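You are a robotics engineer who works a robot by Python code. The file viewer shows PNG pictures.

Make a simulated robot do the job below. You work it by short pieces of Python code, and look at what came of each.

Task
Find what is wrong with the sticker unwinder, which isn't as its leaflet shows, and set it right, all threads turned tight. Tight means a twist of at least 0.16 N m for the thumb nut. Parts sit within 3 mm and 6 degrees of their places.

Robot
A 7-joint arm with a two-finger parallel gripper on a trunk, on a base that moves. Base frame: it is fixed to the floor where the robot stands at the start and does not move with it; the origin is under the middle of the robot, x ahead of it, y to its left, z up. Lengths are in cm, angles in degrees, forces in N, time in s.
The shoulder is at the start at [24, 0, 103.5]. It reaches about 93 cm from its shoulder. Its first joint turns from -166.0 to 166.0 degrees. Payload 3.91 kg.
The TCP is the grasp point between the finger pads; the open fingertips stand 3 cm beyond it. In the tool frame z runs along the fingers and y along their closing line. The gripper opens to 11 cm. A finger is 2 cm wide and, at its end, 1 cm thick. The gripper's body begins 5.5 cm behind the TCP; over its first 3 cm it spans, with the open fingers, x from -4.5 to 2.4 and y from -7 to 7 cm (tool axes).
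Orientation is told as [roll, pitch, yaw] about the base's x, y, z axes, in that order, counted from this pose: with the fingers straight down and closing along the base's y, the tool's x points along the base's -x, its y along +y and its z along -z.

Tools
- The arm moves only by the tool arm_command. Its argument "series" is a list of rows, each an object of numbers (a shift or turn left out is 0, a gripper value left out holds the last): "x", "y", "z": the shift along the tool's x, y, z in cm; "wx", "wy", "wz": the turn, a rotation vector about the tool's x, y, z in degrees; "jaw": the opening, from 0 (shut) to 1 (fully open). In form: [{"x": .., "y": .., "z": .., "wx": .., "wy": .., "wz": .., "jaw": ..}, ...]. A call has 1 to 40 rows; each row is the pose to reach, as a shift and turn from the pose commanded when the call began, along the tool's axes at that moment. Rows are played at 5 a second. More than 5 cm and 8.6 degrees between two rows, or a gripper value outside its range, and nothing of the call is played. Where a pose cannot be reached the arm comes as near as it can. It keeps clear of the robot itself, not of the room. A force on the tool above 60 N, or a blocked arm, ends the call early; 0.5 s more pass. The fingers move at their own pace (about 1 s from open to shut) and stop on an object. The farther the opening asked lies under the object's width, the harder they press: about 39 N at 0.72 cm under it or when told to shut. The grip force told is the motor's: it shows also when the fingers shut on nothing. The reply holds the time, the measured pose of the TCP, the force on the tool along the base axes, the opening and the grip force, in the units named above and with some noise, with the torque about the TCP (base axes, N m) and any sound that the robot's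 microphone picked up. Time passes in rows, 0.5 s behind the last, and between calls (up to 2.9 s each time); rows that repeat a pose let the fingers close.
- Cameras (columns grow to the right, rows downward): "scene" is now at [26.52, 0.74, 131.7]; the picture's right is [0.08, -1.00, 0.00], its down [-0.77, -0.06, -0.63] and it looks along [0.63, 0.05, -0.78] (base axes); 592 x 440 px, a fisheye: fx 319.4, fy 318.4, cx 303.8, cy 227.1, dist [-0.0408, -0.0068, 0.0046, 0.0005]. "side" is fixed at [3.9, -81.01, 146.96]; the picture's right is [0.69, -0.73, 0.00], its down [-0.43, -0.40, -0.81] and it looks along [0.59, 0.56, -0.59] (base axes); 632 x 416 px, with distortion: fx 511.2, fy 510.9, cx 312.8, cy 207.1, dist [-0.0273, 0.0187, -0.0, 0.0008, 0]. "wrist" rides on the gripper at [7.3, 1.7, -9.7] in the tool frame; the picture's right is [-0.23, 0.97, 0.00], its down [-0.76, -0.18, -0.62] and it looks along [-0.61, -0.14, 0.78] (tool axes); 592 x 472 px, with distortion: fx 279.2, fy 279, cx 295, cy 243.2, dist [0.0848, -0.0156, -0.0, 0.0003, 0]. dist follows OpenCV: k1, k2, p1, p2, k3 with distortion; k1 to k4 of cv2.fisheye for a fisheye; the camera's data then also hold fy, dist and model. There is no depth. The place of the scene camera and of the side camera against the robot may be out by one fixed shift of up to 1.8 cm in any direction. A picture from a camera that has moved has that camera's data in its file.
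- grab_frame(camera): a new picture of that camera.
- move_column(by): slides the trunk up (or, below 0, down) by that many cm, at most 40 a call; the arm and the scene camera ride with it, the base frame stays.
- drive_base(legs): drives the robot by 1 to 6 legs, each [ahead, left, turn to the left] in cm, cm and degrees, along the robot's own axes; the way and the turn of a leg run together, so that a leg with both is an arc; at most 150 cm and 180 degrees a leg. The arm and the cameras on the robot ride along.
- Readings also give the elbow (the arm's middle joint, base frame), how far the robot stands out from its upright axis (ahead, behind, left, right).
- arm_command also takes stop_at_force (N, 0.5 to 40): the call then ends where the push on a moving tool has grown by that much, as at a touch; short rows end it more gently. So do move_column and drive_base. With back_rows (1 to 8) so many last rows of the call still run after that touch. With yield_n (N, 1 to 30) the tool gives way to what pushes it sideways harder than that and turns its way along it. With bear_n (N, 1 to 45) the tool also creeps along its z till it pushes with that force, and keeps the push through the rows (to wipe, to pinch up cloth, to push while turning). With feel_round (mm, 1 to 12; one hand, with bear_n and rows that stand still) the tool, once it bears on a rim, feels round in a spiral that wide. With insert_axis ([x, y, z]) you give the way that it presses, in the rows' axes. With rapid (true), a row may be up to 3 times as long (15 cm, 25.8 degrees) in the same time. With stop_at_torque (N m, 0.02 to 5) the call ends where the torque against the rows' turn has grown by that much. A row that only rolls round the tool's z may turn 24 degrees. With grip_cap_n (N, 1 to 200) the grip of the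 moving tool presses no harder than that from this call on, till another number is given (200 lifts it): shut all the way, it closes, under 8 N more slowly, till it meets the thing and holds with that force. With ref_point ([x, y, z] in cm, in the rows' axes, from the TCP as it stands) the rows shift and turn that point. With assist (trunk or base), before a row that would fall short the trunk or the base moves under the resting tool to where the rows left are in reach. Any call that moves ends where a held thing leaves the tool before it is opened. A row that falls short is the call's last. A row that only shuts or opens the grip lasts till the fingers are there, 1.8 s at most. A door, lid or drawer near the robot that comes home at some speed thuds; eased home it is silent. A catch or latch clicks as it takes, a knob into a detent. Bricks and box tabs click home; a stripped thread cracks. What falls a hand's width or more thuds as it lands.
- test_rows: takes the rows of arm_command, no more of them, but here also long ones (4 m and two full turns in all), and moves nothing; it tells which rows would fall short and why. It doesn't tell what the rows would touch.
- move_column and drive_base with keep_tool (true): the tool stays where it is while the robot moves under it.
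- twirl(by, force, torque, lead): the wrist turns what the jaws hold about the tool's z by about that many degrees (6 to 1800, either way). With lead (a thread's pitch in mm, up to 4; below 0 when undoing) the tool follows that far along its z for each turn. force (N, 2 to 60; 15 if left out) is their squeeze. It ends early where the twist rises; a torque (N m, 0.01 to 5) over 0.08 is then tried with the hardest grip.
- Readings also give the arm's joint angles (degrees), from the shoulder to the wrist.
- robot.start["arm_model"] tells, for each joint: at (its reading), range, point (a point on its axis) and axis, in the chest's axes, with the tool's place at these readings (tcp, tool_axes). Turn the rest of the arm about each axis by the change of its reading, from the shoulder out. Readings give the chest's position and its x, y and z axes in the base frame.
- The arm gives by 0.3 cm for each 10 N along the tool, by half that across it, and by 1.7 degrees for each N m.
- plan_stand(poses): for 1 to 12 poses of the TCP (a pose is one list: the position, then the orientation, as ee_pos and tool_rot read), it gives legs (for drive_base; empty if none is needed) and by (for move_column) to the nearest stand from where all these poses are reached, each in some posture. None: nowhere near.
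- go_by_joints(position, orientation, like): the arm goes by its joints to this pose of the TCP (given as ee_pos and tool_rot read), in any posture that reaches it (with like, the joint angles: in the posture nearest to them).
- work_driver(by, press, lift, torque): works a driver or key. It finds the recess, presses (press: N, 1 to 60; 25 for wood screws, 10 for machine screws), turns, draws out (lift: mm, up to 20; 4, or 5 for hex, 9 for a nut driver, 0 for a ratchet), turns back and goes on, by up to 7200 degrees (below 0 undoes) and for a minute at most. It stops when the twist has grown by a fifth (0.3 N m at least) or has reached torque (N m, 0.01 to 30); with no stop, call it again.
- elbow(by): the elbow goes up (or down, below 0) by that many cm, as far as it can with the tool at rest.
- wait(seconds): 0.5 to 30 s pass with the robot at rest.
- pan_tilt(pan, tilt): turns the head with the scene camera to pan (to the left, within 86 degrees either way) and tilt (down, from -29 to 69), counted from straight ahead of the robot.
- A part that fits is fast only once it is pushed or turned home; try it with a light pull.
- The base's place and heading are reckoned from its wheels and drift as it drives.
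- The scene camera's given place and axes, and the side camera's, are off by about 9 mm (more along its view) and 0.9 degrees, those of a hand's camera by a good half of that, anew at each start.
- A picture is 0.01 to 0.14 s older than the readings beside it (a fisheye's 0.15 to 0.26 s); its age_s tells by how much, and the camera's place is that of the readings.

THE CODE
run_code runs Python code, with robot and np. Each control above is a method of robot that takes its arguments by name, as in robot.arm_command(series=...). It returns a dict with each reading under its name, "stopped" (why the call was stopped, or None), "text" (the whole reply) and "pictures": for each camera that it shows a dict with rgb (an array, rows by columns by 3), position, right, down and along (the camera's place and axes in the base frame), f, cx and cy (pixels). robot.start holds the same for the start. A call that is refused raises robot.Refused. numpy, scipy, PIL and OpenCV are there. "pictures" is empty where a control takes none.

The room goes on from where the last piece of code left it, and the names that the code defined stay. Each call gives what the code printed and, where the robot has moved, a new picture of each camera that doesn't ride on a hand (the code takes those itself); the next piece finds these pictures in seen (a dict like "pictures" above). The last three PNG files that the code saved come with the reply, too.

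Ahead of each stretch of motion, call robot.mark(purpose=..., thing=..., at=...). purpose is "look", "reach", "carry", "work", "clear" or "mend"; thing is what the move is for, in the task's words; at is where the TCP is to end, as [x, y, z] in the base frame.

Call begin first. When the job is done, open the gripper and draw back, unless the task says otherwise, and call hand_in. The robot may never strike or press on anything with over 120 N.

Request:
begin()

```text
The code runs in /workdir/runs/start0.
clock: 0.0
ee_pos: [45.74, 14.98, 114.48]
tool_rot: [0.1, -0.1, 0.1]
contact_force: [0.3, -0.7, -0.3]
torque: [-0.02, -0.04, 0.0]
gripper_width: 11.0
grip_force: 0.2
joint angles: [36.2, 112.1, -43.8, 121.9, -43.7, 111.5, -75.5]
elbow: [51.25, -16.89, 119.3]
trunk travel left (down, up): [-55.0, 13.2]
robot x, y, heading: [0.12, -0.04, -0.0]
stands out: [58.9, 34.0, 34.0, 34.0]
chest position: [14.01, -0.04, 103.51]
chest axes: [[1.0, 0.0, 0.0], [0.0, 1.0, 0.0], [0.0, 0.0, 1.0]]
head pan, tilt: [4.5, 50.9]
at 0 s; pictures: scene, side
```

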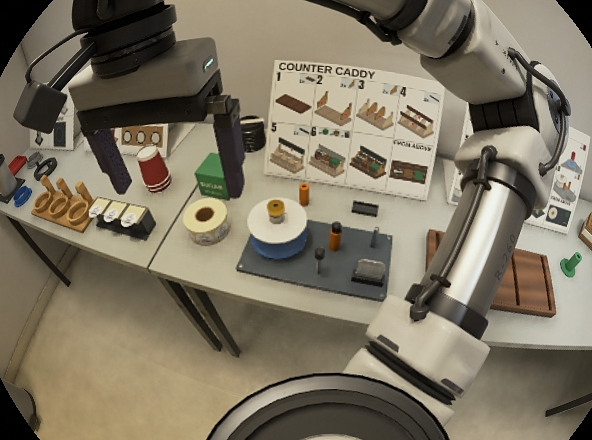

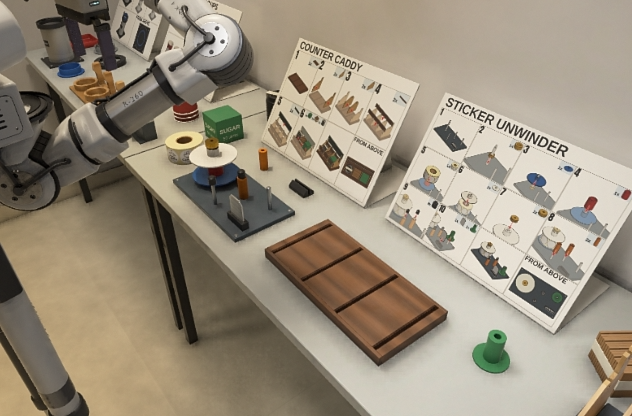

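```python
import cv2, os
from PIL import Image
print(robot.start.keys())
print(robot.start['arm_model'])
P=robot.start['pictures']
for k,v in P.items():
    print(k,{a:b for a,b in v.items() if a!='rgb'})
def crop(img,box,s,name):
    x0,y0,x1,y1=box
    c=img[y0:y1,x0:x1]
    c=cv2.resize(c,None,fx=s,fy=s,interpolation=cv2.INTER_CUBIC)
    Image.fromarray(c).save(name)
crop(P['side']['rgb'],(380,80,632,340),4,'a.png')
crop(P['side']['rgb'],(150,110,330,260),6,'b.png')
crop(P['scene']['rgb'],(170,160,410,320),5,'c.png')
```

```text
dict_keys(['stopped', 'text', 'clock', 'ee_pos', 'tool_rot', 'contact_force', 'torque', 'gripper_width', 'grip_force', 'joint angles', 'elbow', 'trunk travel left (down, up)', 'robot x, y, heading', 'stands out', 'chest position', 'chest axes', 'head pan, tilt', 'pictures', 'arm_model'])
{'at': [36.24, 112.08, -43.83, 121.95, -43.71, 111.54, -75.45], 'range': [[-164.0, 164.0], [-66.0, 124.0], [-147.0, 147.0], [2.0, 147.0], [-164.0, 164.0], [-115.0, 115.0], [-172.0, 172.0]], 'point': [[10.0, 0.0, 10.0], [10.0, 0.0, 0.0], [18.07, -5.92, 4.06], [37.58, -17.18, 15.89], [37.48, -7.12, 22.51], [31.76, 14.91, 31.52], [31.76, 14.92, 24.52]], 'axis': [[0.0, 0.0, -1.0], [-0.5911, -0.8066, 0.0], [0.7474, -0.5478, 0.3758], [-0.6364, -0.428, 0.6417], [-0.2337, 0.8998, 0.3684], [-0.968, -0.251, -0.001], [0.0006, 0.0016, -1.0]], 'slides': [False, False, False, False, False, False, False], 'tcp': [31.77, 14.94, 11.02], 'tool_axes': [[-1.0, 0.0002, -0.0006], [0.0002, 1.0, 0.0016], [0.0006, 0.0016, -1.0]]}
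scene {'position': array([ 26.52,   0.74, 131.7 ]), 'right': array([ 0.0777, -0.997 ,  0.    ]), 'down': array([-0.774 , -0.0603, -0.6303]), 'along': array([ 0.6284,  0.049 , -0.7763]), 'f': 319.4, 'cx': 303.8, 'cy': 227.1, 'fy': 318.4, 'dist': array([-0.0408, -0.0068,  0.0046,  0.0005]), 'model': 'fisheye', 'age_s': 0.253}
wrist {'position': array([ 38.49,  16.56, 124.24]), 'right': array([0.2285, 0.9735, 0.0025]), 'down': array([ 0.762 , -0.1804,  0.6219]), 'along': array([ 0.6059, -0.1402, -0.7831]), 'f': 279.2, 'cx': 295.0, 'cy': 243.2, 'fy': 279.0, 'dist': array([ 0.0848, -0.0156, -0.    ,  0.0003,  0.    ]), 'model': 'radial', 'age_s': 0.099}
side {'position': array([  3.9 , -81.01, 146.96]), 'right': array([ 0.6862, -0.7274,  0.    ]), 'down': array([-0.4269, -0.4027, -0.8097]), 'along': array([ 0.589 ,  0.5556, -0.5868]), 'f': 511.2, 'cx': 312.8, 'cy': 207.1, 'fy': 510.9, 'dist': array([-0.0273,  0.0187, -0.    ,  0.0008,  0.    ]), 'model': 'radial', 'age_s': 0.11}
at 0 s; pictures: a.png, b.png, c.png
```

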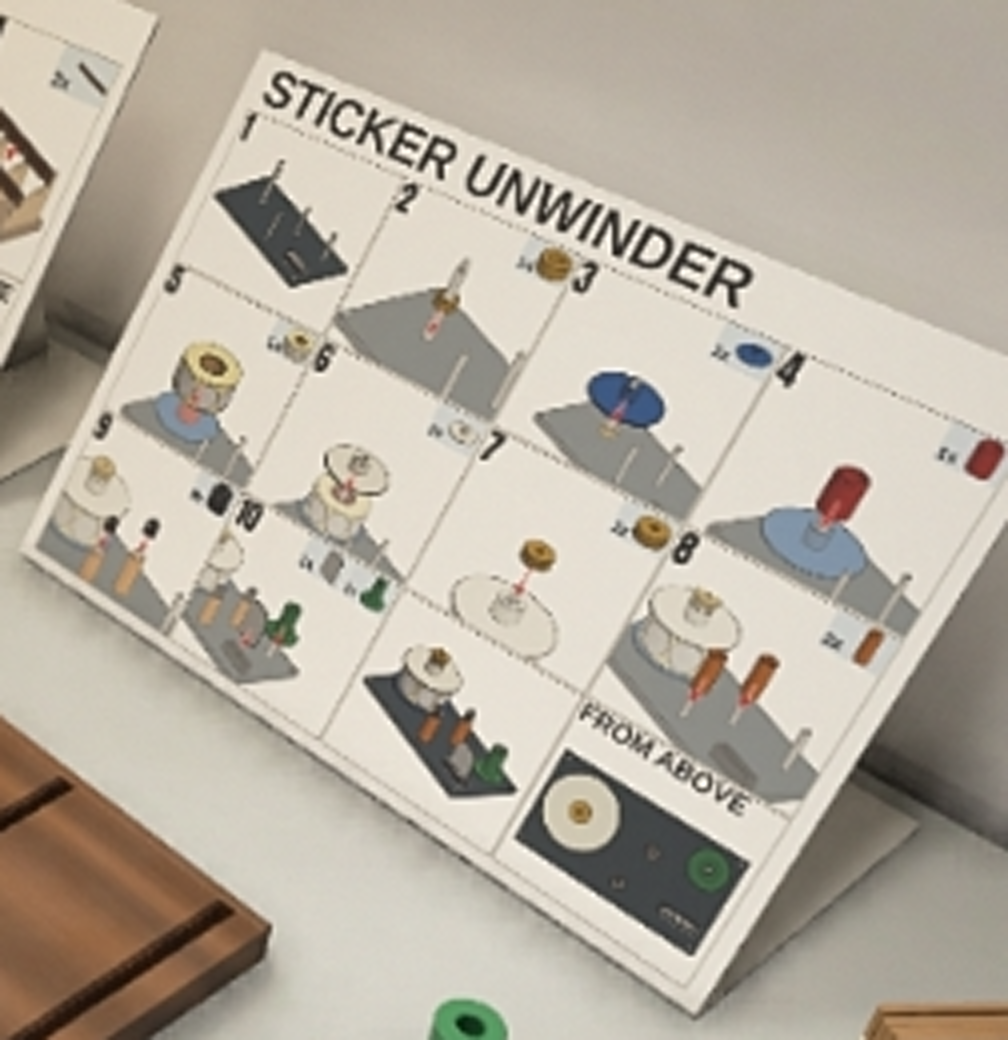

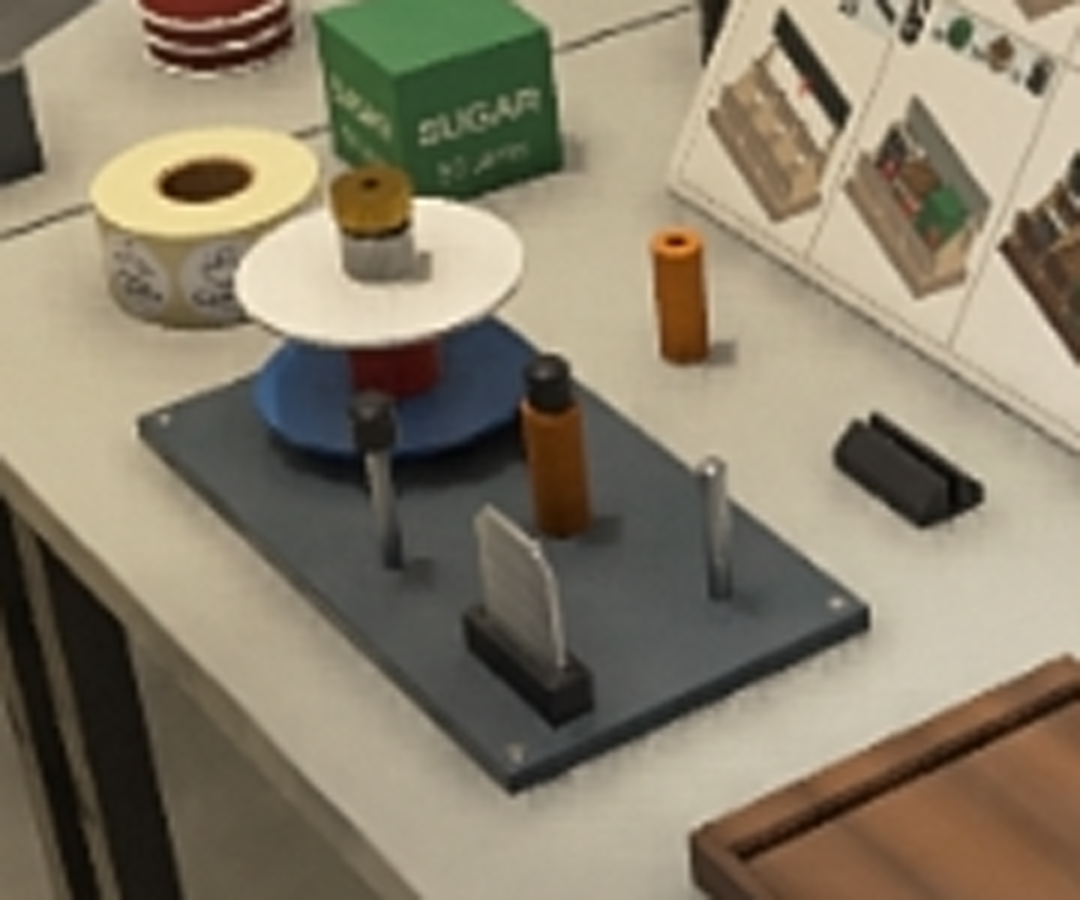

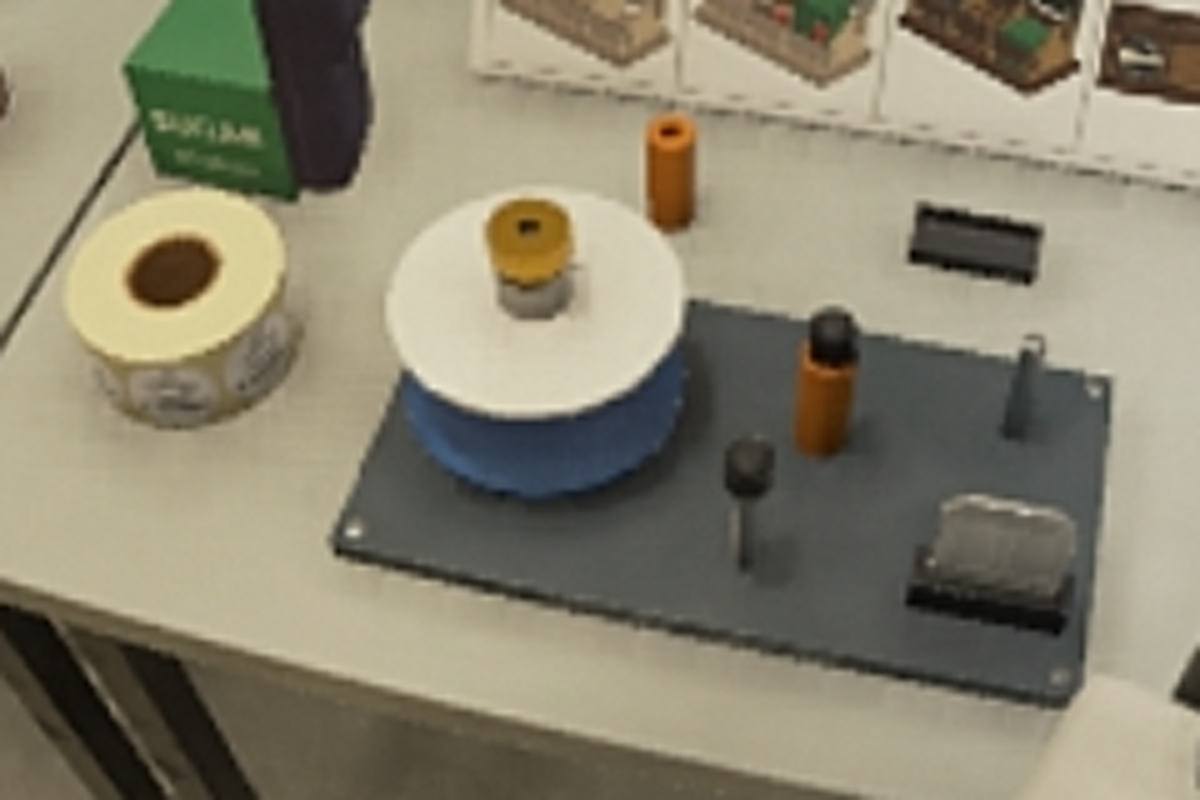

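```python
def stack(cam,n=8):
    ims=[]
    for i in range(n):
        r=robot.grab_frame(camera=cam)
        p=r['pictures'][cam]
        ims.append(p['rgb'].astype(np.float32))
    q=dict(p); q['rgb']=np.clip(np.mean(ims,0),0,255).astype(np.uint8); q['r']=r
    return q
side0=stack('side',12); scene0=stack('scene',8); wr0=stack('wrist',6)
print(wr0['r']['text'])
crop(side0['rgb'],(380,80,632,340),5,'a.png')
crop(wr0['rgb'],(0,0,592,472),2,'b.png')
crop(scene0['rgb'],(0,0,592,440),2,'c.png')
```

```text
taken
at 0 s; pictures: a.png, b.png, c.png
```

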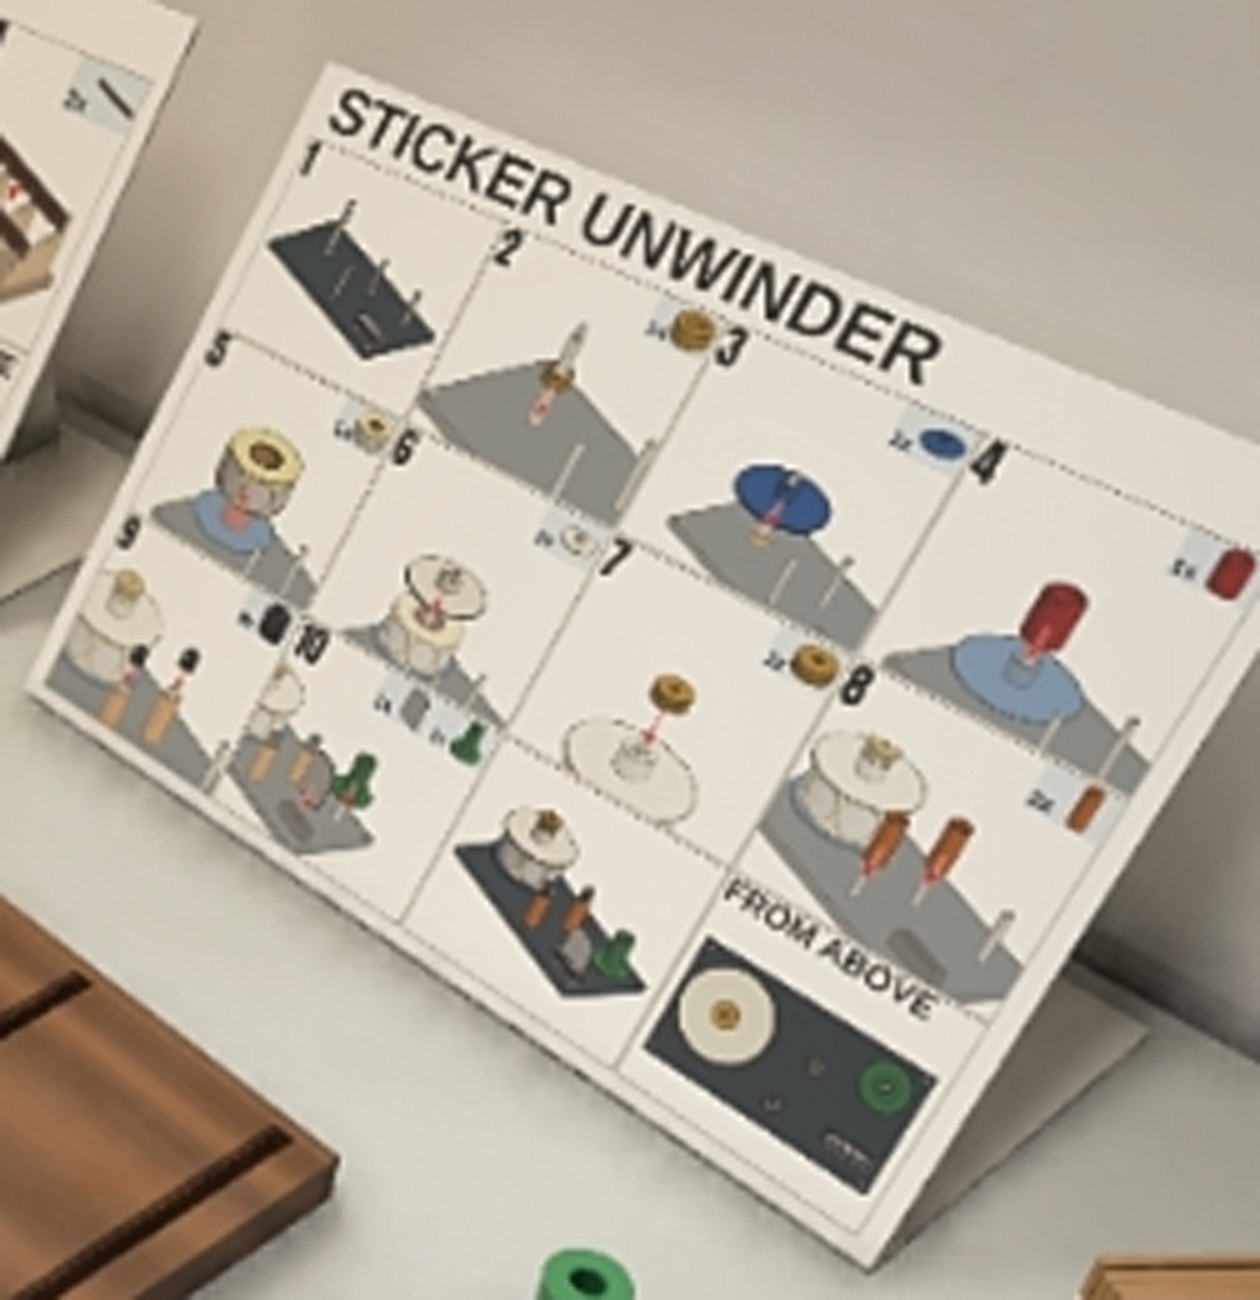

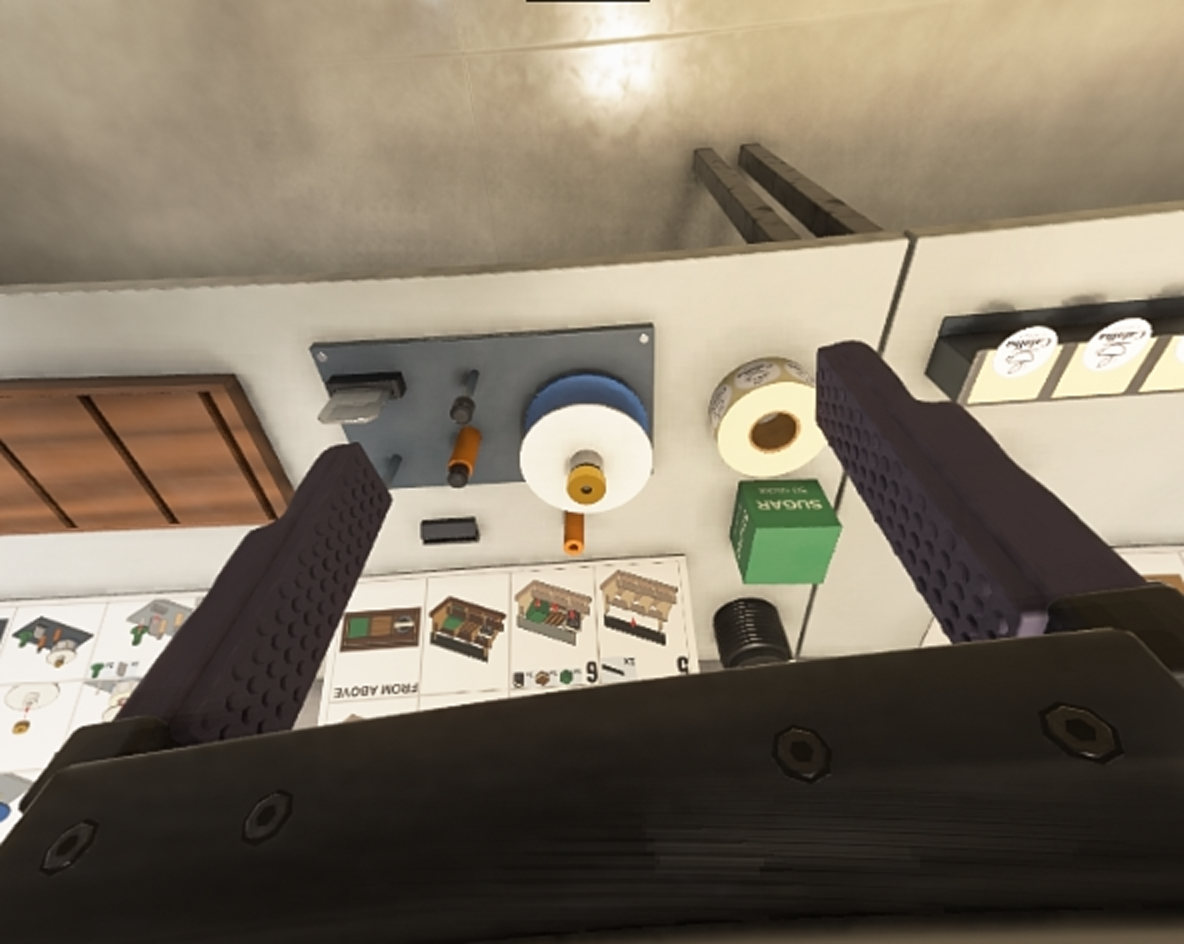

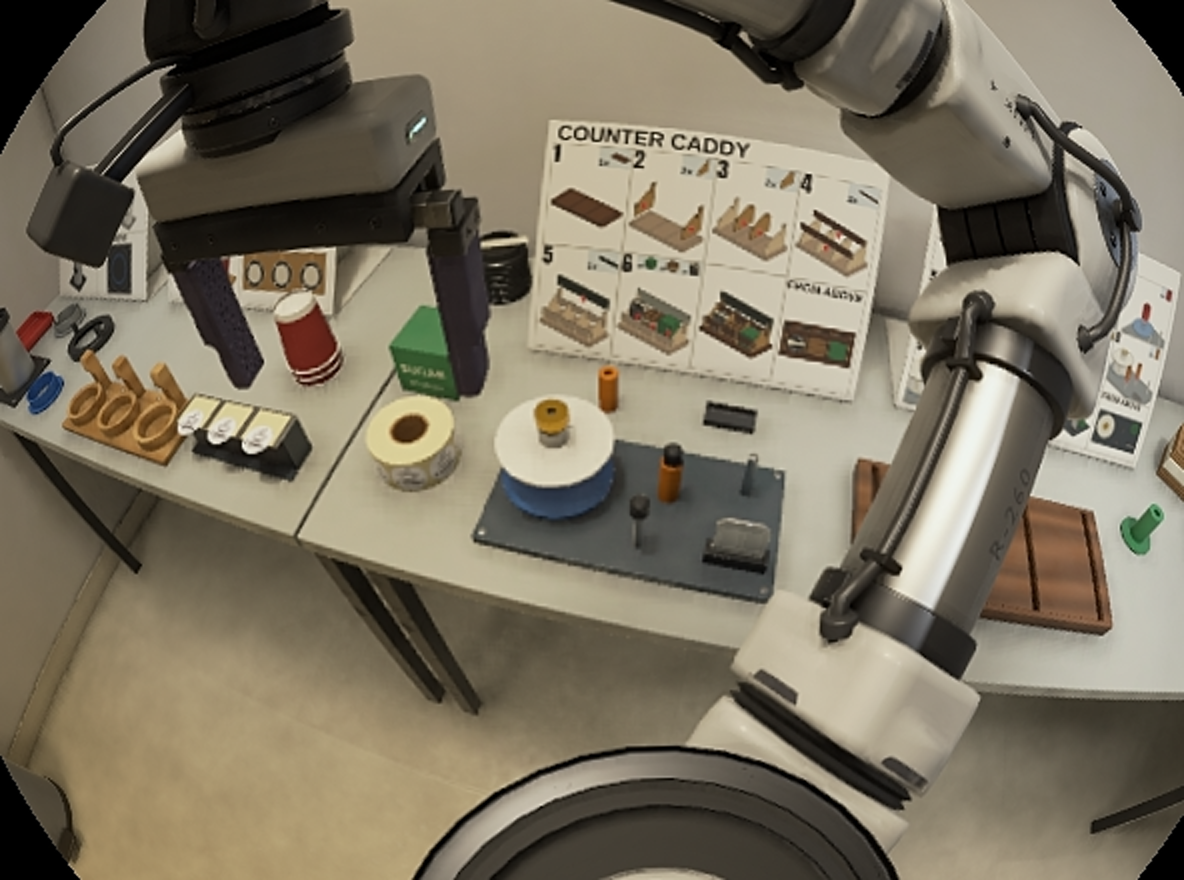

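```python
from scipy.spatial.transform import Rotation as Rot
from scipy.optimize import least_squares
np.set_printoptions(precision=2,suppress=True,linewidth=150)
def Kof(c): return np.array([[c['f'],0,c['cx']],[0,c['fy'],c['cy']],[0,0,1.]])
def Rof(c): return np.array([c['right'],c['down'],c['along']],float)
def ray(c,uv):
    p=np.array(uv,float).reshape(-1,1,2)
    if c['model']=='fisheye': n=cv2.fisheye.undistortPoints(p,Kof(c),np.array(c['dist'],float))
    else: n=cv2.undistortPointsIter(p,Kof(c),np.array(c['dist'],float),None,None,(3,50,1e-9))
    n=n.reshape(-1,2); d=np.c_[n,np.ones(len(n))]@Rof(c)
    d/=np.linalg.norm(d,axis=1)[:,None]
    return d[0] if len(d)==1 else d
def proj(c,X):
    X=np.array(X,float).reshape(-1,3); q=(X-c['position'])@Rof(c).T
    if c['model']=='fisheye': uv,_=cv2.fisheye.projectPoints(q.reshape(-1,1,3),np.zeros(3),np.zeros(3),Kof(c),np.array(c['dist'],float))
    else: uv,_=cv2.projectPoints(q.reshape(-1,1,3),np.zeros(3),np.zeros(3),Kof(c),np.array(c['dist'],float))
    uv=uv.reshape(-1,2)
    return uv[0] if len(uv)==1 else uv
def onz(c,uv,z):
    d=ray(c,uv); p=np.array(c['position'])
    if d.ndim==1: return p+d*(z-p[2])/d[2]
    return p+d*((z-p[2])/d[:,2])[:,None]
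def tri(obs):
    A=np.zeros((3,3));b=np.zeros(3)
    for c,uv in obs:
        d=ray(c,uv);M=np.eye(3)-np.outer(d,d);A+=M;b+=M@c['position']
    X=np.linalg.solve(A,b)
    return X,[np.round(proj(c,X)-uv,1) for c,uv in obs]
def gcrop(img,box,s,name,step=10,pts=None,grid=True):
    x0,y0,x1,y1=box
    c=cv2.resize(img[y0:y1,x0:x1],None,fx=s,fy=s,interpolation=cv2.INTER_CUBIC).copy()
    f=lambda u,v:(int(round((u-x0+.5)*s-.5)),int(round((v-y0+.5)*s-.5)))
    if grid:
        for u in range(-(-x0//step)*step,x1,step):
            a=f(u,y0)[0]; cv2.line(c,(a,0),(a,8),(255,0,0),1); cv2.putText(c,str(u),(a-12,20),0,.38,(255,0,0),1)
        for v in range(-(-y0//step)*step,y1,step):
            a=f(x0,v)[1]; cv2.line(c,(0,a),(8,a),(255,0,0),1); cv2.putText(c,str(v),(10,a+4),0,.38,(255,0,0),1)
        for u in range(-(-x0//step)*step,x1,step):
            for v in range(-(-y0//step)*step,y1,step):
                cv2.circle(c,f(u,v),1,(255,0,255),-1)
    if pts is not None:
        for p in np.array(pts).reshape(-1,2): cv2.circle(c,f(*p),1,(0,255,0),-1)
    Image.fromarray(c).save(name)
gcrop(side0['rgb'],(155,120,325,250),7,'a.png')
gcrop(wr0['rgb'],(145,150,425,290),5,'b.png')
gcrop(scene0['rgb'],(175,175,400,310),6,'c.png')
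```

```text
at 0 s; pictures: a.png, b.png, c.png
```

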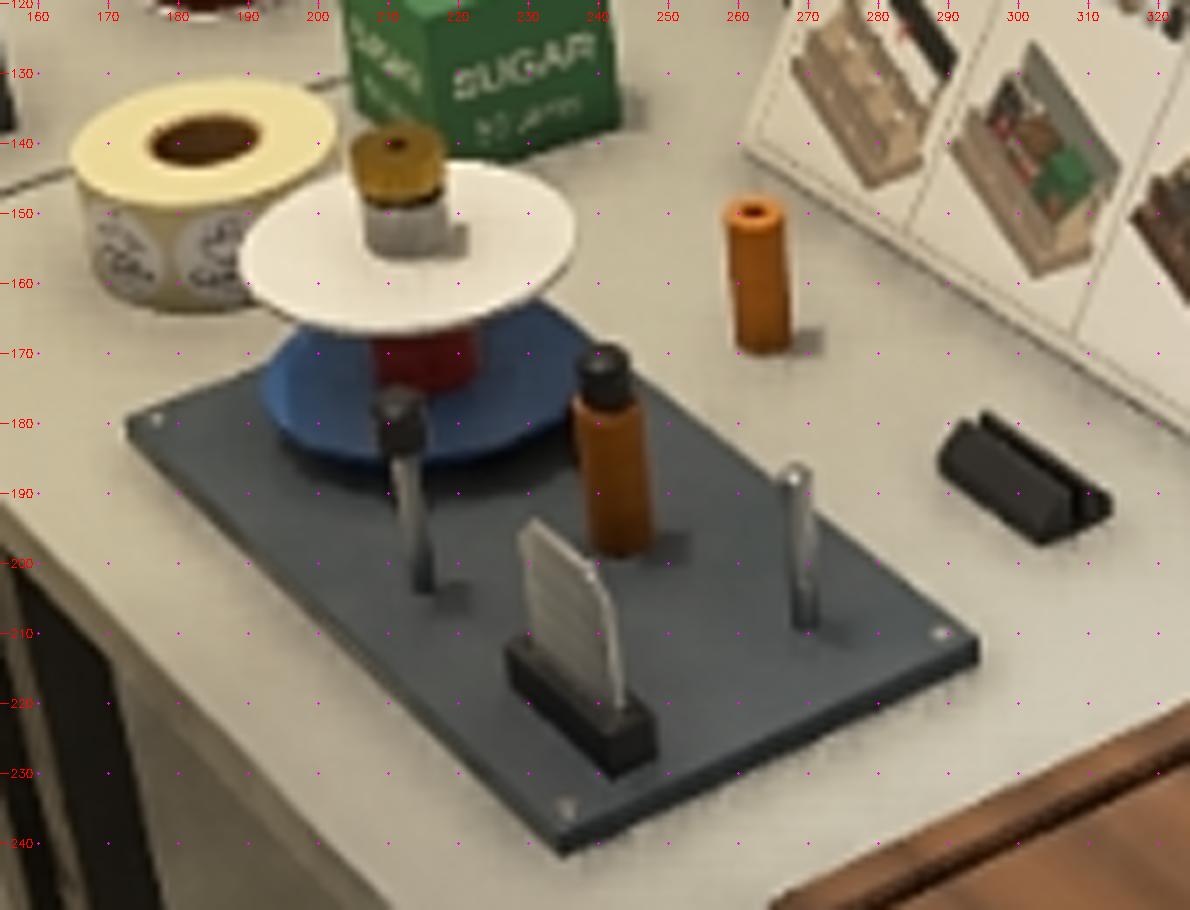

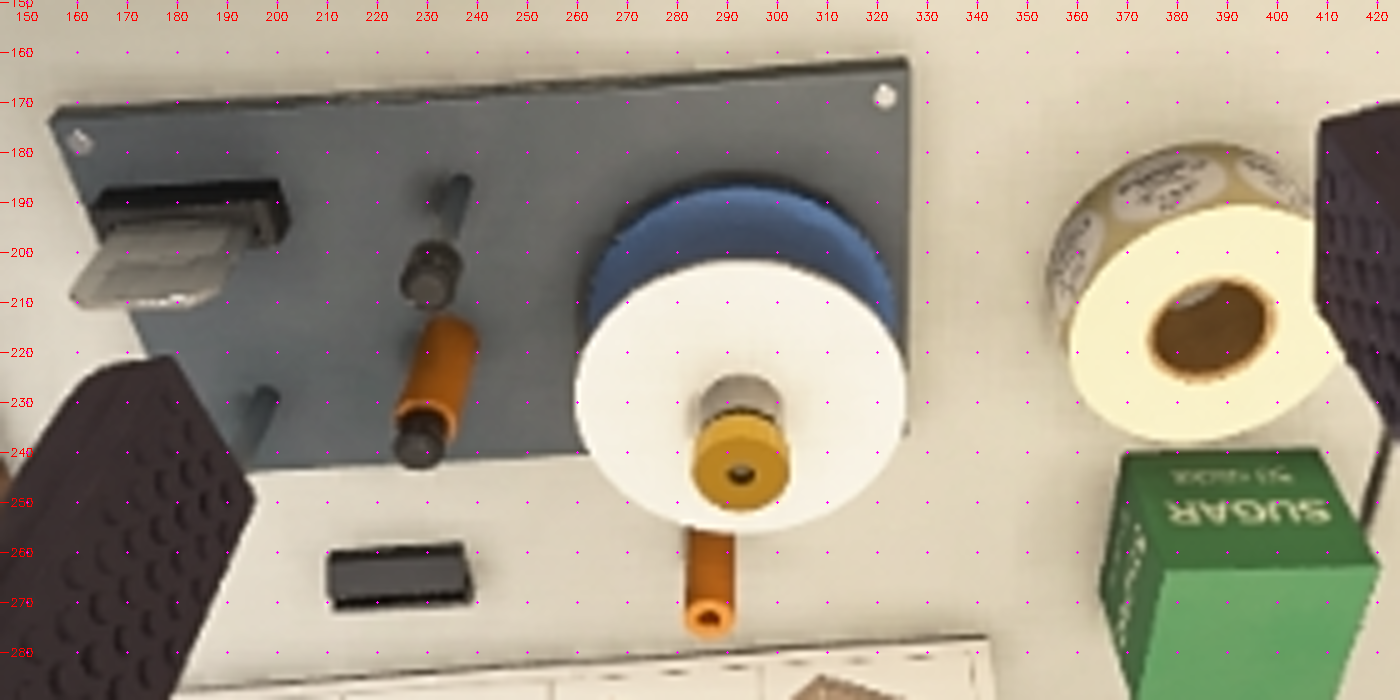

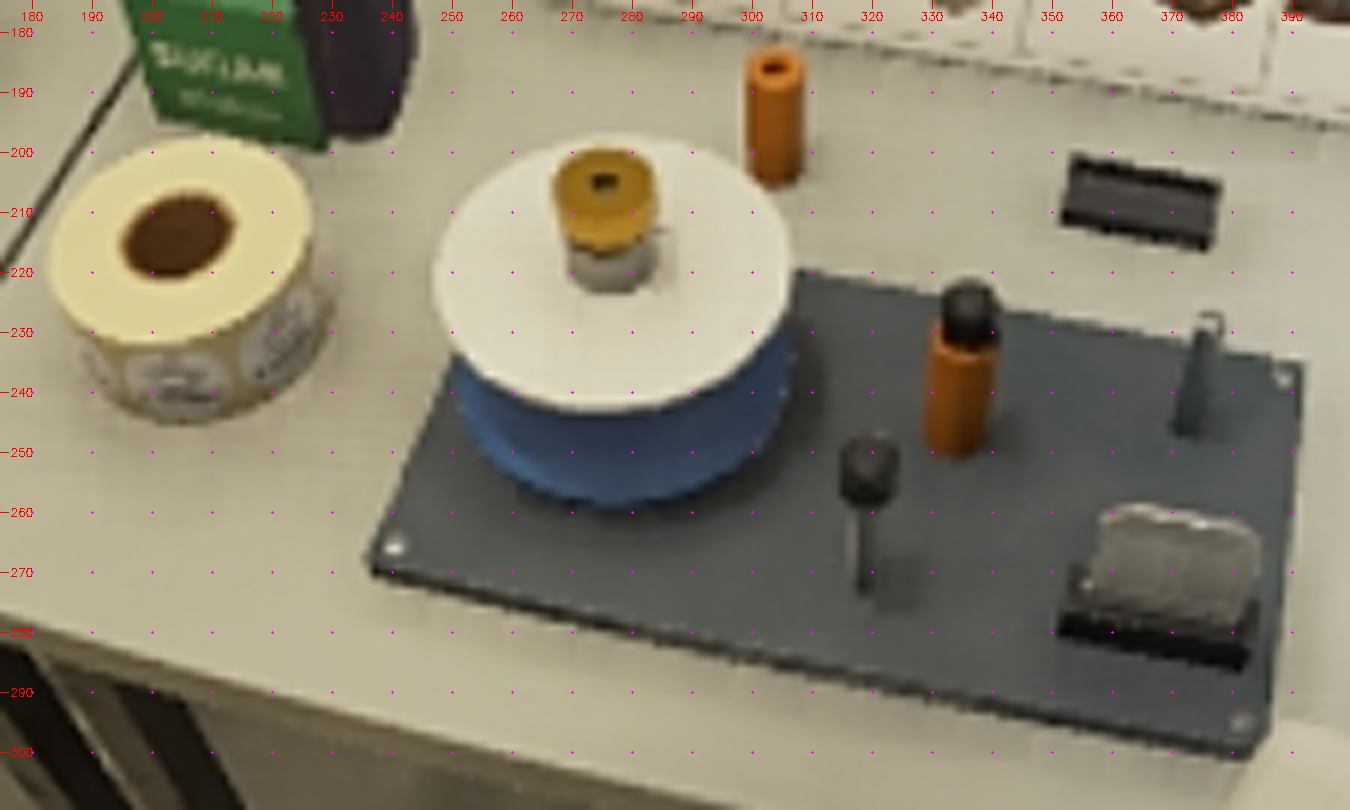

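```python
def px(box,s,x,y): return np.array([(x+.5)/s-.5+box[0],(y+.5)/s-.5+box[1]])
A=lambda x,y:px((155,120),7,x,y); B=lambda x,y:px((145,150),5,x,y); C=lambda x,y:px((175,175),6,x,y)
obs0={
'nut':dict(side=A(397,144),wr=B(741,473),sc=C(604,182)),
'scrFL':dict(side=A(156,418),wr=B(885,96),sc=C(394,545)),
'scrFR':dict(side=A(568,806),wr=B(80,141),sc=C(1241,721)),
'scrBR':dict(side=A(941,633),sc=C(1284,375)),
'roller':dict(side=A(754,211),wr=B(709,617),sc=C(774,67)),
'roll':dict(side=A(205,140),wr=B(1211,328),sc=C(178,236)),
'cap1':dict(side=A(400,401),wr=B(427,290),sc=C(870,454)),
'cap2':dict(side=A(603,358),wr=B(418,447),sc=C(971,299)),
'pin':dict(side=A(794,472),sc=C(1211,322)),
'post1b':dict(side=A(423,589),wr=B(459,184),sc=C(862,588)),
'pinb':dict(side=A(805,624),wr=B(266,396),sc=C(1188,429)),
'cornFR':dict(side=A(563,838),wr=B(50,121),sc=C(1254,747)),
'cornFL':dict(side=A(125,421),wr=B(910,70),sc=C(365,558)),
}
cams={'side':side0,'wr':wr0,'sc':scene0}
for k,o in obs0.items():
    X,res=tri([(cams[n],uv) for n,uv in o.items()])
    print(k,X,res)
    if 'wr' in o: print('    wr+side',tri([(cams[n],o[n]) for n in('wr','side')])[0],'wr+sc',tri([(cams[n],o[n]) for n in('wr','sc')])[0])
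gcrop(side0['rgb'],(455,315,530,385),10,'a.png')
gcrop(scene0['rgb'],(545,240,592,290),12,'b.png')
```

```text
nut [65.49  9.54 89.22] [array([ 1.5, -0.8]), array([-2.5, -0.6]), array([-3. ,  0.8])]
    wr+side [65.51  9.93 89.08] wr+sc [67.48  9.45 87.13]
scrFL [58.64 16.34 78.5 ] [array([ 1.9, -0.9]), array([-1.6, -1.9]), array([-2. ,  0.4])]
    wr+side [58.65 16.63 78.39] wr+sc [59.96 16.53 76.49]
scrFR [ 54.24 -11.34  78.51] [array([1.2, 0. ]), array([-2.8, -0.6]), array([-2.6, -0.2])]
    wr+side [ 54.35 -10.97  78.36] wr+sc [ 55.29 -12.33  76.29]
scrBR [ 67.32 -13.97  79.5 ] [array([ 0.3, -0.4]), array([-0.1,  0.5])]
roller [77.25  5.31 83.29] [array([ 1. , -0.3]), array([-2.1,  0. ]), array([-2.6,  0.4])]
    wr+side [77.36  5.72 83.12] wr+sc [80.02  4.99 80.64]
roll [68.05 25.82 82.48] [array([ 1.7, -1.2]), array([-2.3, -1.2]), array([-2.4,  0.9])]
    wr+side [68.09 26.25 82.27] wr+sc [70.66 26.83 79.54]
cap1 [58.54  0.97 85.83] [array([ 1.6, -0.5]), array([-2.6, -1. ]), array([-2.9,  0.3])]
    wr+side [58.59  1.35 85.72] wr+sc [59.92  0.49 83.88]
cap2 [64.55 -1.79 85.85] [array([ 1.4, -0.3]), array([-2.8,  0.1]), array([-3.2,  0.7])]
    wr+side [64.61 -1.35 85.67] wr+sc [66.4  -2.49 83.58]
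pin [ 64.87 -10.14  85.12] [array([ 0.3, -0.5]), array([-0.1,  0.6])]
post1b [58.4   0.89 78.6 ] [array([ 1.6, -0.5]), array([-2.2, -1.6]), array([-2.4, -0.2])]
    wr+side [58.49  1.24 78.5 ] wr+sc [59.78  0.4  76.31]
pinb [65.43 -9.91 78.76] [array([ 1.3, -0.2]), array([-2.8, -0.7]), array([-2.9, -0.3])]
    wr+side [65.6  -9.47 78.58] wr+sc [ 67.48 -11.13  75.88]
cornFR [ 53.47 -11.97  78.16] [array([ 1.1, -0.3]), array([-1.9, -0.9]), array([-1.7, -0. ])]
    wr+side [ 53.54 -11.73  78.06] wr+sc [ 54.19 -12.65  76.71]
cornFL [58.04 17.3  78.29] [array([ 2.2, -1.2]), array([-1.7, -1.8]), array([-2.2,  0.9])]
    wr+side [58.01 17.62 78.14] wr+sc [59.35 17.52 76.34]
at 0 s; pictures: a.png, b.png
```

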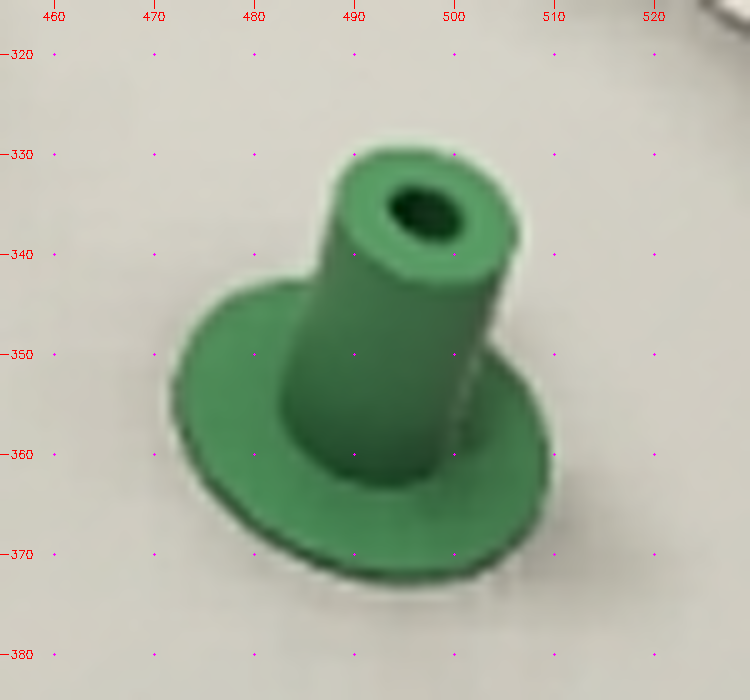

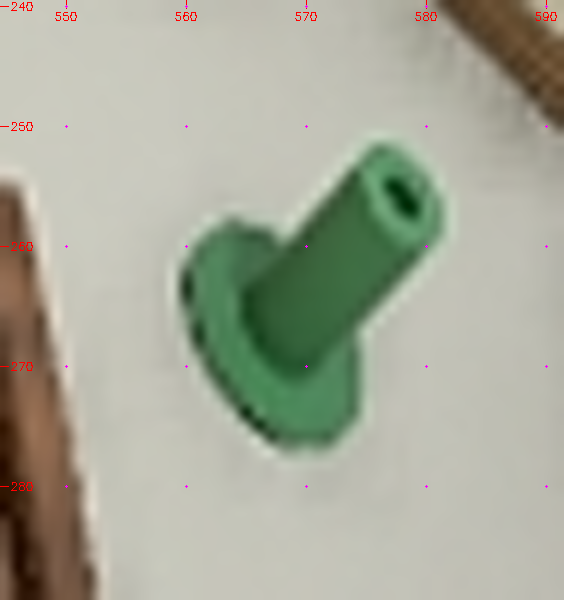

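```python
R0=np.diag([-1.,1,-1])
def Rtool(rpy): return Rot.from_euler('xyz',rpy,degrees=True).as_matrix()@R0
st=robot.start
Rt=Rtool(st['tool_rot']); pt=np.array(st['ee_pos'])
print(Rt, (wr0['position']-pt)@Rt, Rof(wr0)@Rt)
print(wr0['r'].keys(), {k:v for k,v in wr0.items() if k not in('rgb','r')})
wt=dict(wr0); wt['position']=(wr0['position']-pt)@Rt; M=Rof(wr0)@Rt; wt['right'],wt['down'],wt['along']=M
pts=[[x,y,z] for x in(-1,1) for y in(-5.5,5.5,-6.5,6.5) for z in(3,)]+[[x,y,z] for x in(-1,1) for y in(-5.5,5.5) for z in(2,1,0,-1,-2)]
uv=proj(wt,pts)
im=(255*(wr0['rgb']/255.)**0.55).astype(np.uint8)
gcrop(im,(60,200,220,380),6,'a.png',pts=uv)
gcrop(im,(390,150,570,330),6,'b.png',pts=uv)
def topview(c,z,xr=(45,95),yr=(-75,40),s=11):
    xs=np.arange(xr[1],xr[0],-1/s); ys=np.arange(yr[1],yr[0],-1/s)
    Y,X=np.meshgrid(ys,xs); G=np.stack([X,Y,np.full_like(X,z)],-1).reshape(-1,3)
    uv=proj(c,G).reshape(len(xs),len(ys),2).astype(np.float32)
    im=cv2.remap(c['rgb'],uv[...,0],uv[...,1],cv2.INTER_CUBIC)
    for x in range(xr[0],xr[1],5):
        for y in range(yr[0],yr[1],5):
            cv2.circle(im,(int((yr[1]-y)*s),int((xr[1]-x)*s)),1,(255,0,0),-1)
        cv2.putText(im,str(x),(0,int((xr[1]-x)*s)),0,.4,(255,0,0))
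    for y in range(yr[0],yr[1],5): cv2.putText(im,str(y),(int((yr[1]-y)*s)-8,10),0,.4,(255,0,0))
    return im
Image.fromarray(np.vstack([topview(side0,77.4),topview(wr0,77.4)])).save('c.png')
print(tri([(side0,(497.2,336)),(scene0,(578,256))]))
```

```text
[[-1. -0.  0.]
 [-0.  1.  0.]
 [-0.  0. -1.]] [ 7.23  1.61 -9.77] [[-0.23  0.97 -0.  ]
 [-0.76 -0.18 -0.62]
 [-0.6  -0.14  0.78]]
dict_keys(['stopped', 'text', 'taken', 'pictures']) {'position': array([ 38.49,  16.56, 124.24]), 'right': array([0.23, 0.97, 0.  ]), 'down': array([ 0.76, -0.18,  0.62]), 'along': array([ 0.61, -0.14, -0.78]), 'f': 279.2, 'cx': 295.0, 'cy': 243.2, 'fy': 279.0, 'dist': array([ 0.08, -0.02, -0.  ,  0.  ,  0.  ]), 'model': 'radial', 'age_s': 0.099}
(array([ 61.53, -65.89,  83.95]), [array([-1.1,  1.5]), array([ 0.2, -1.1])])
at 0 s; pictures: a.png, b.png, c.png
```

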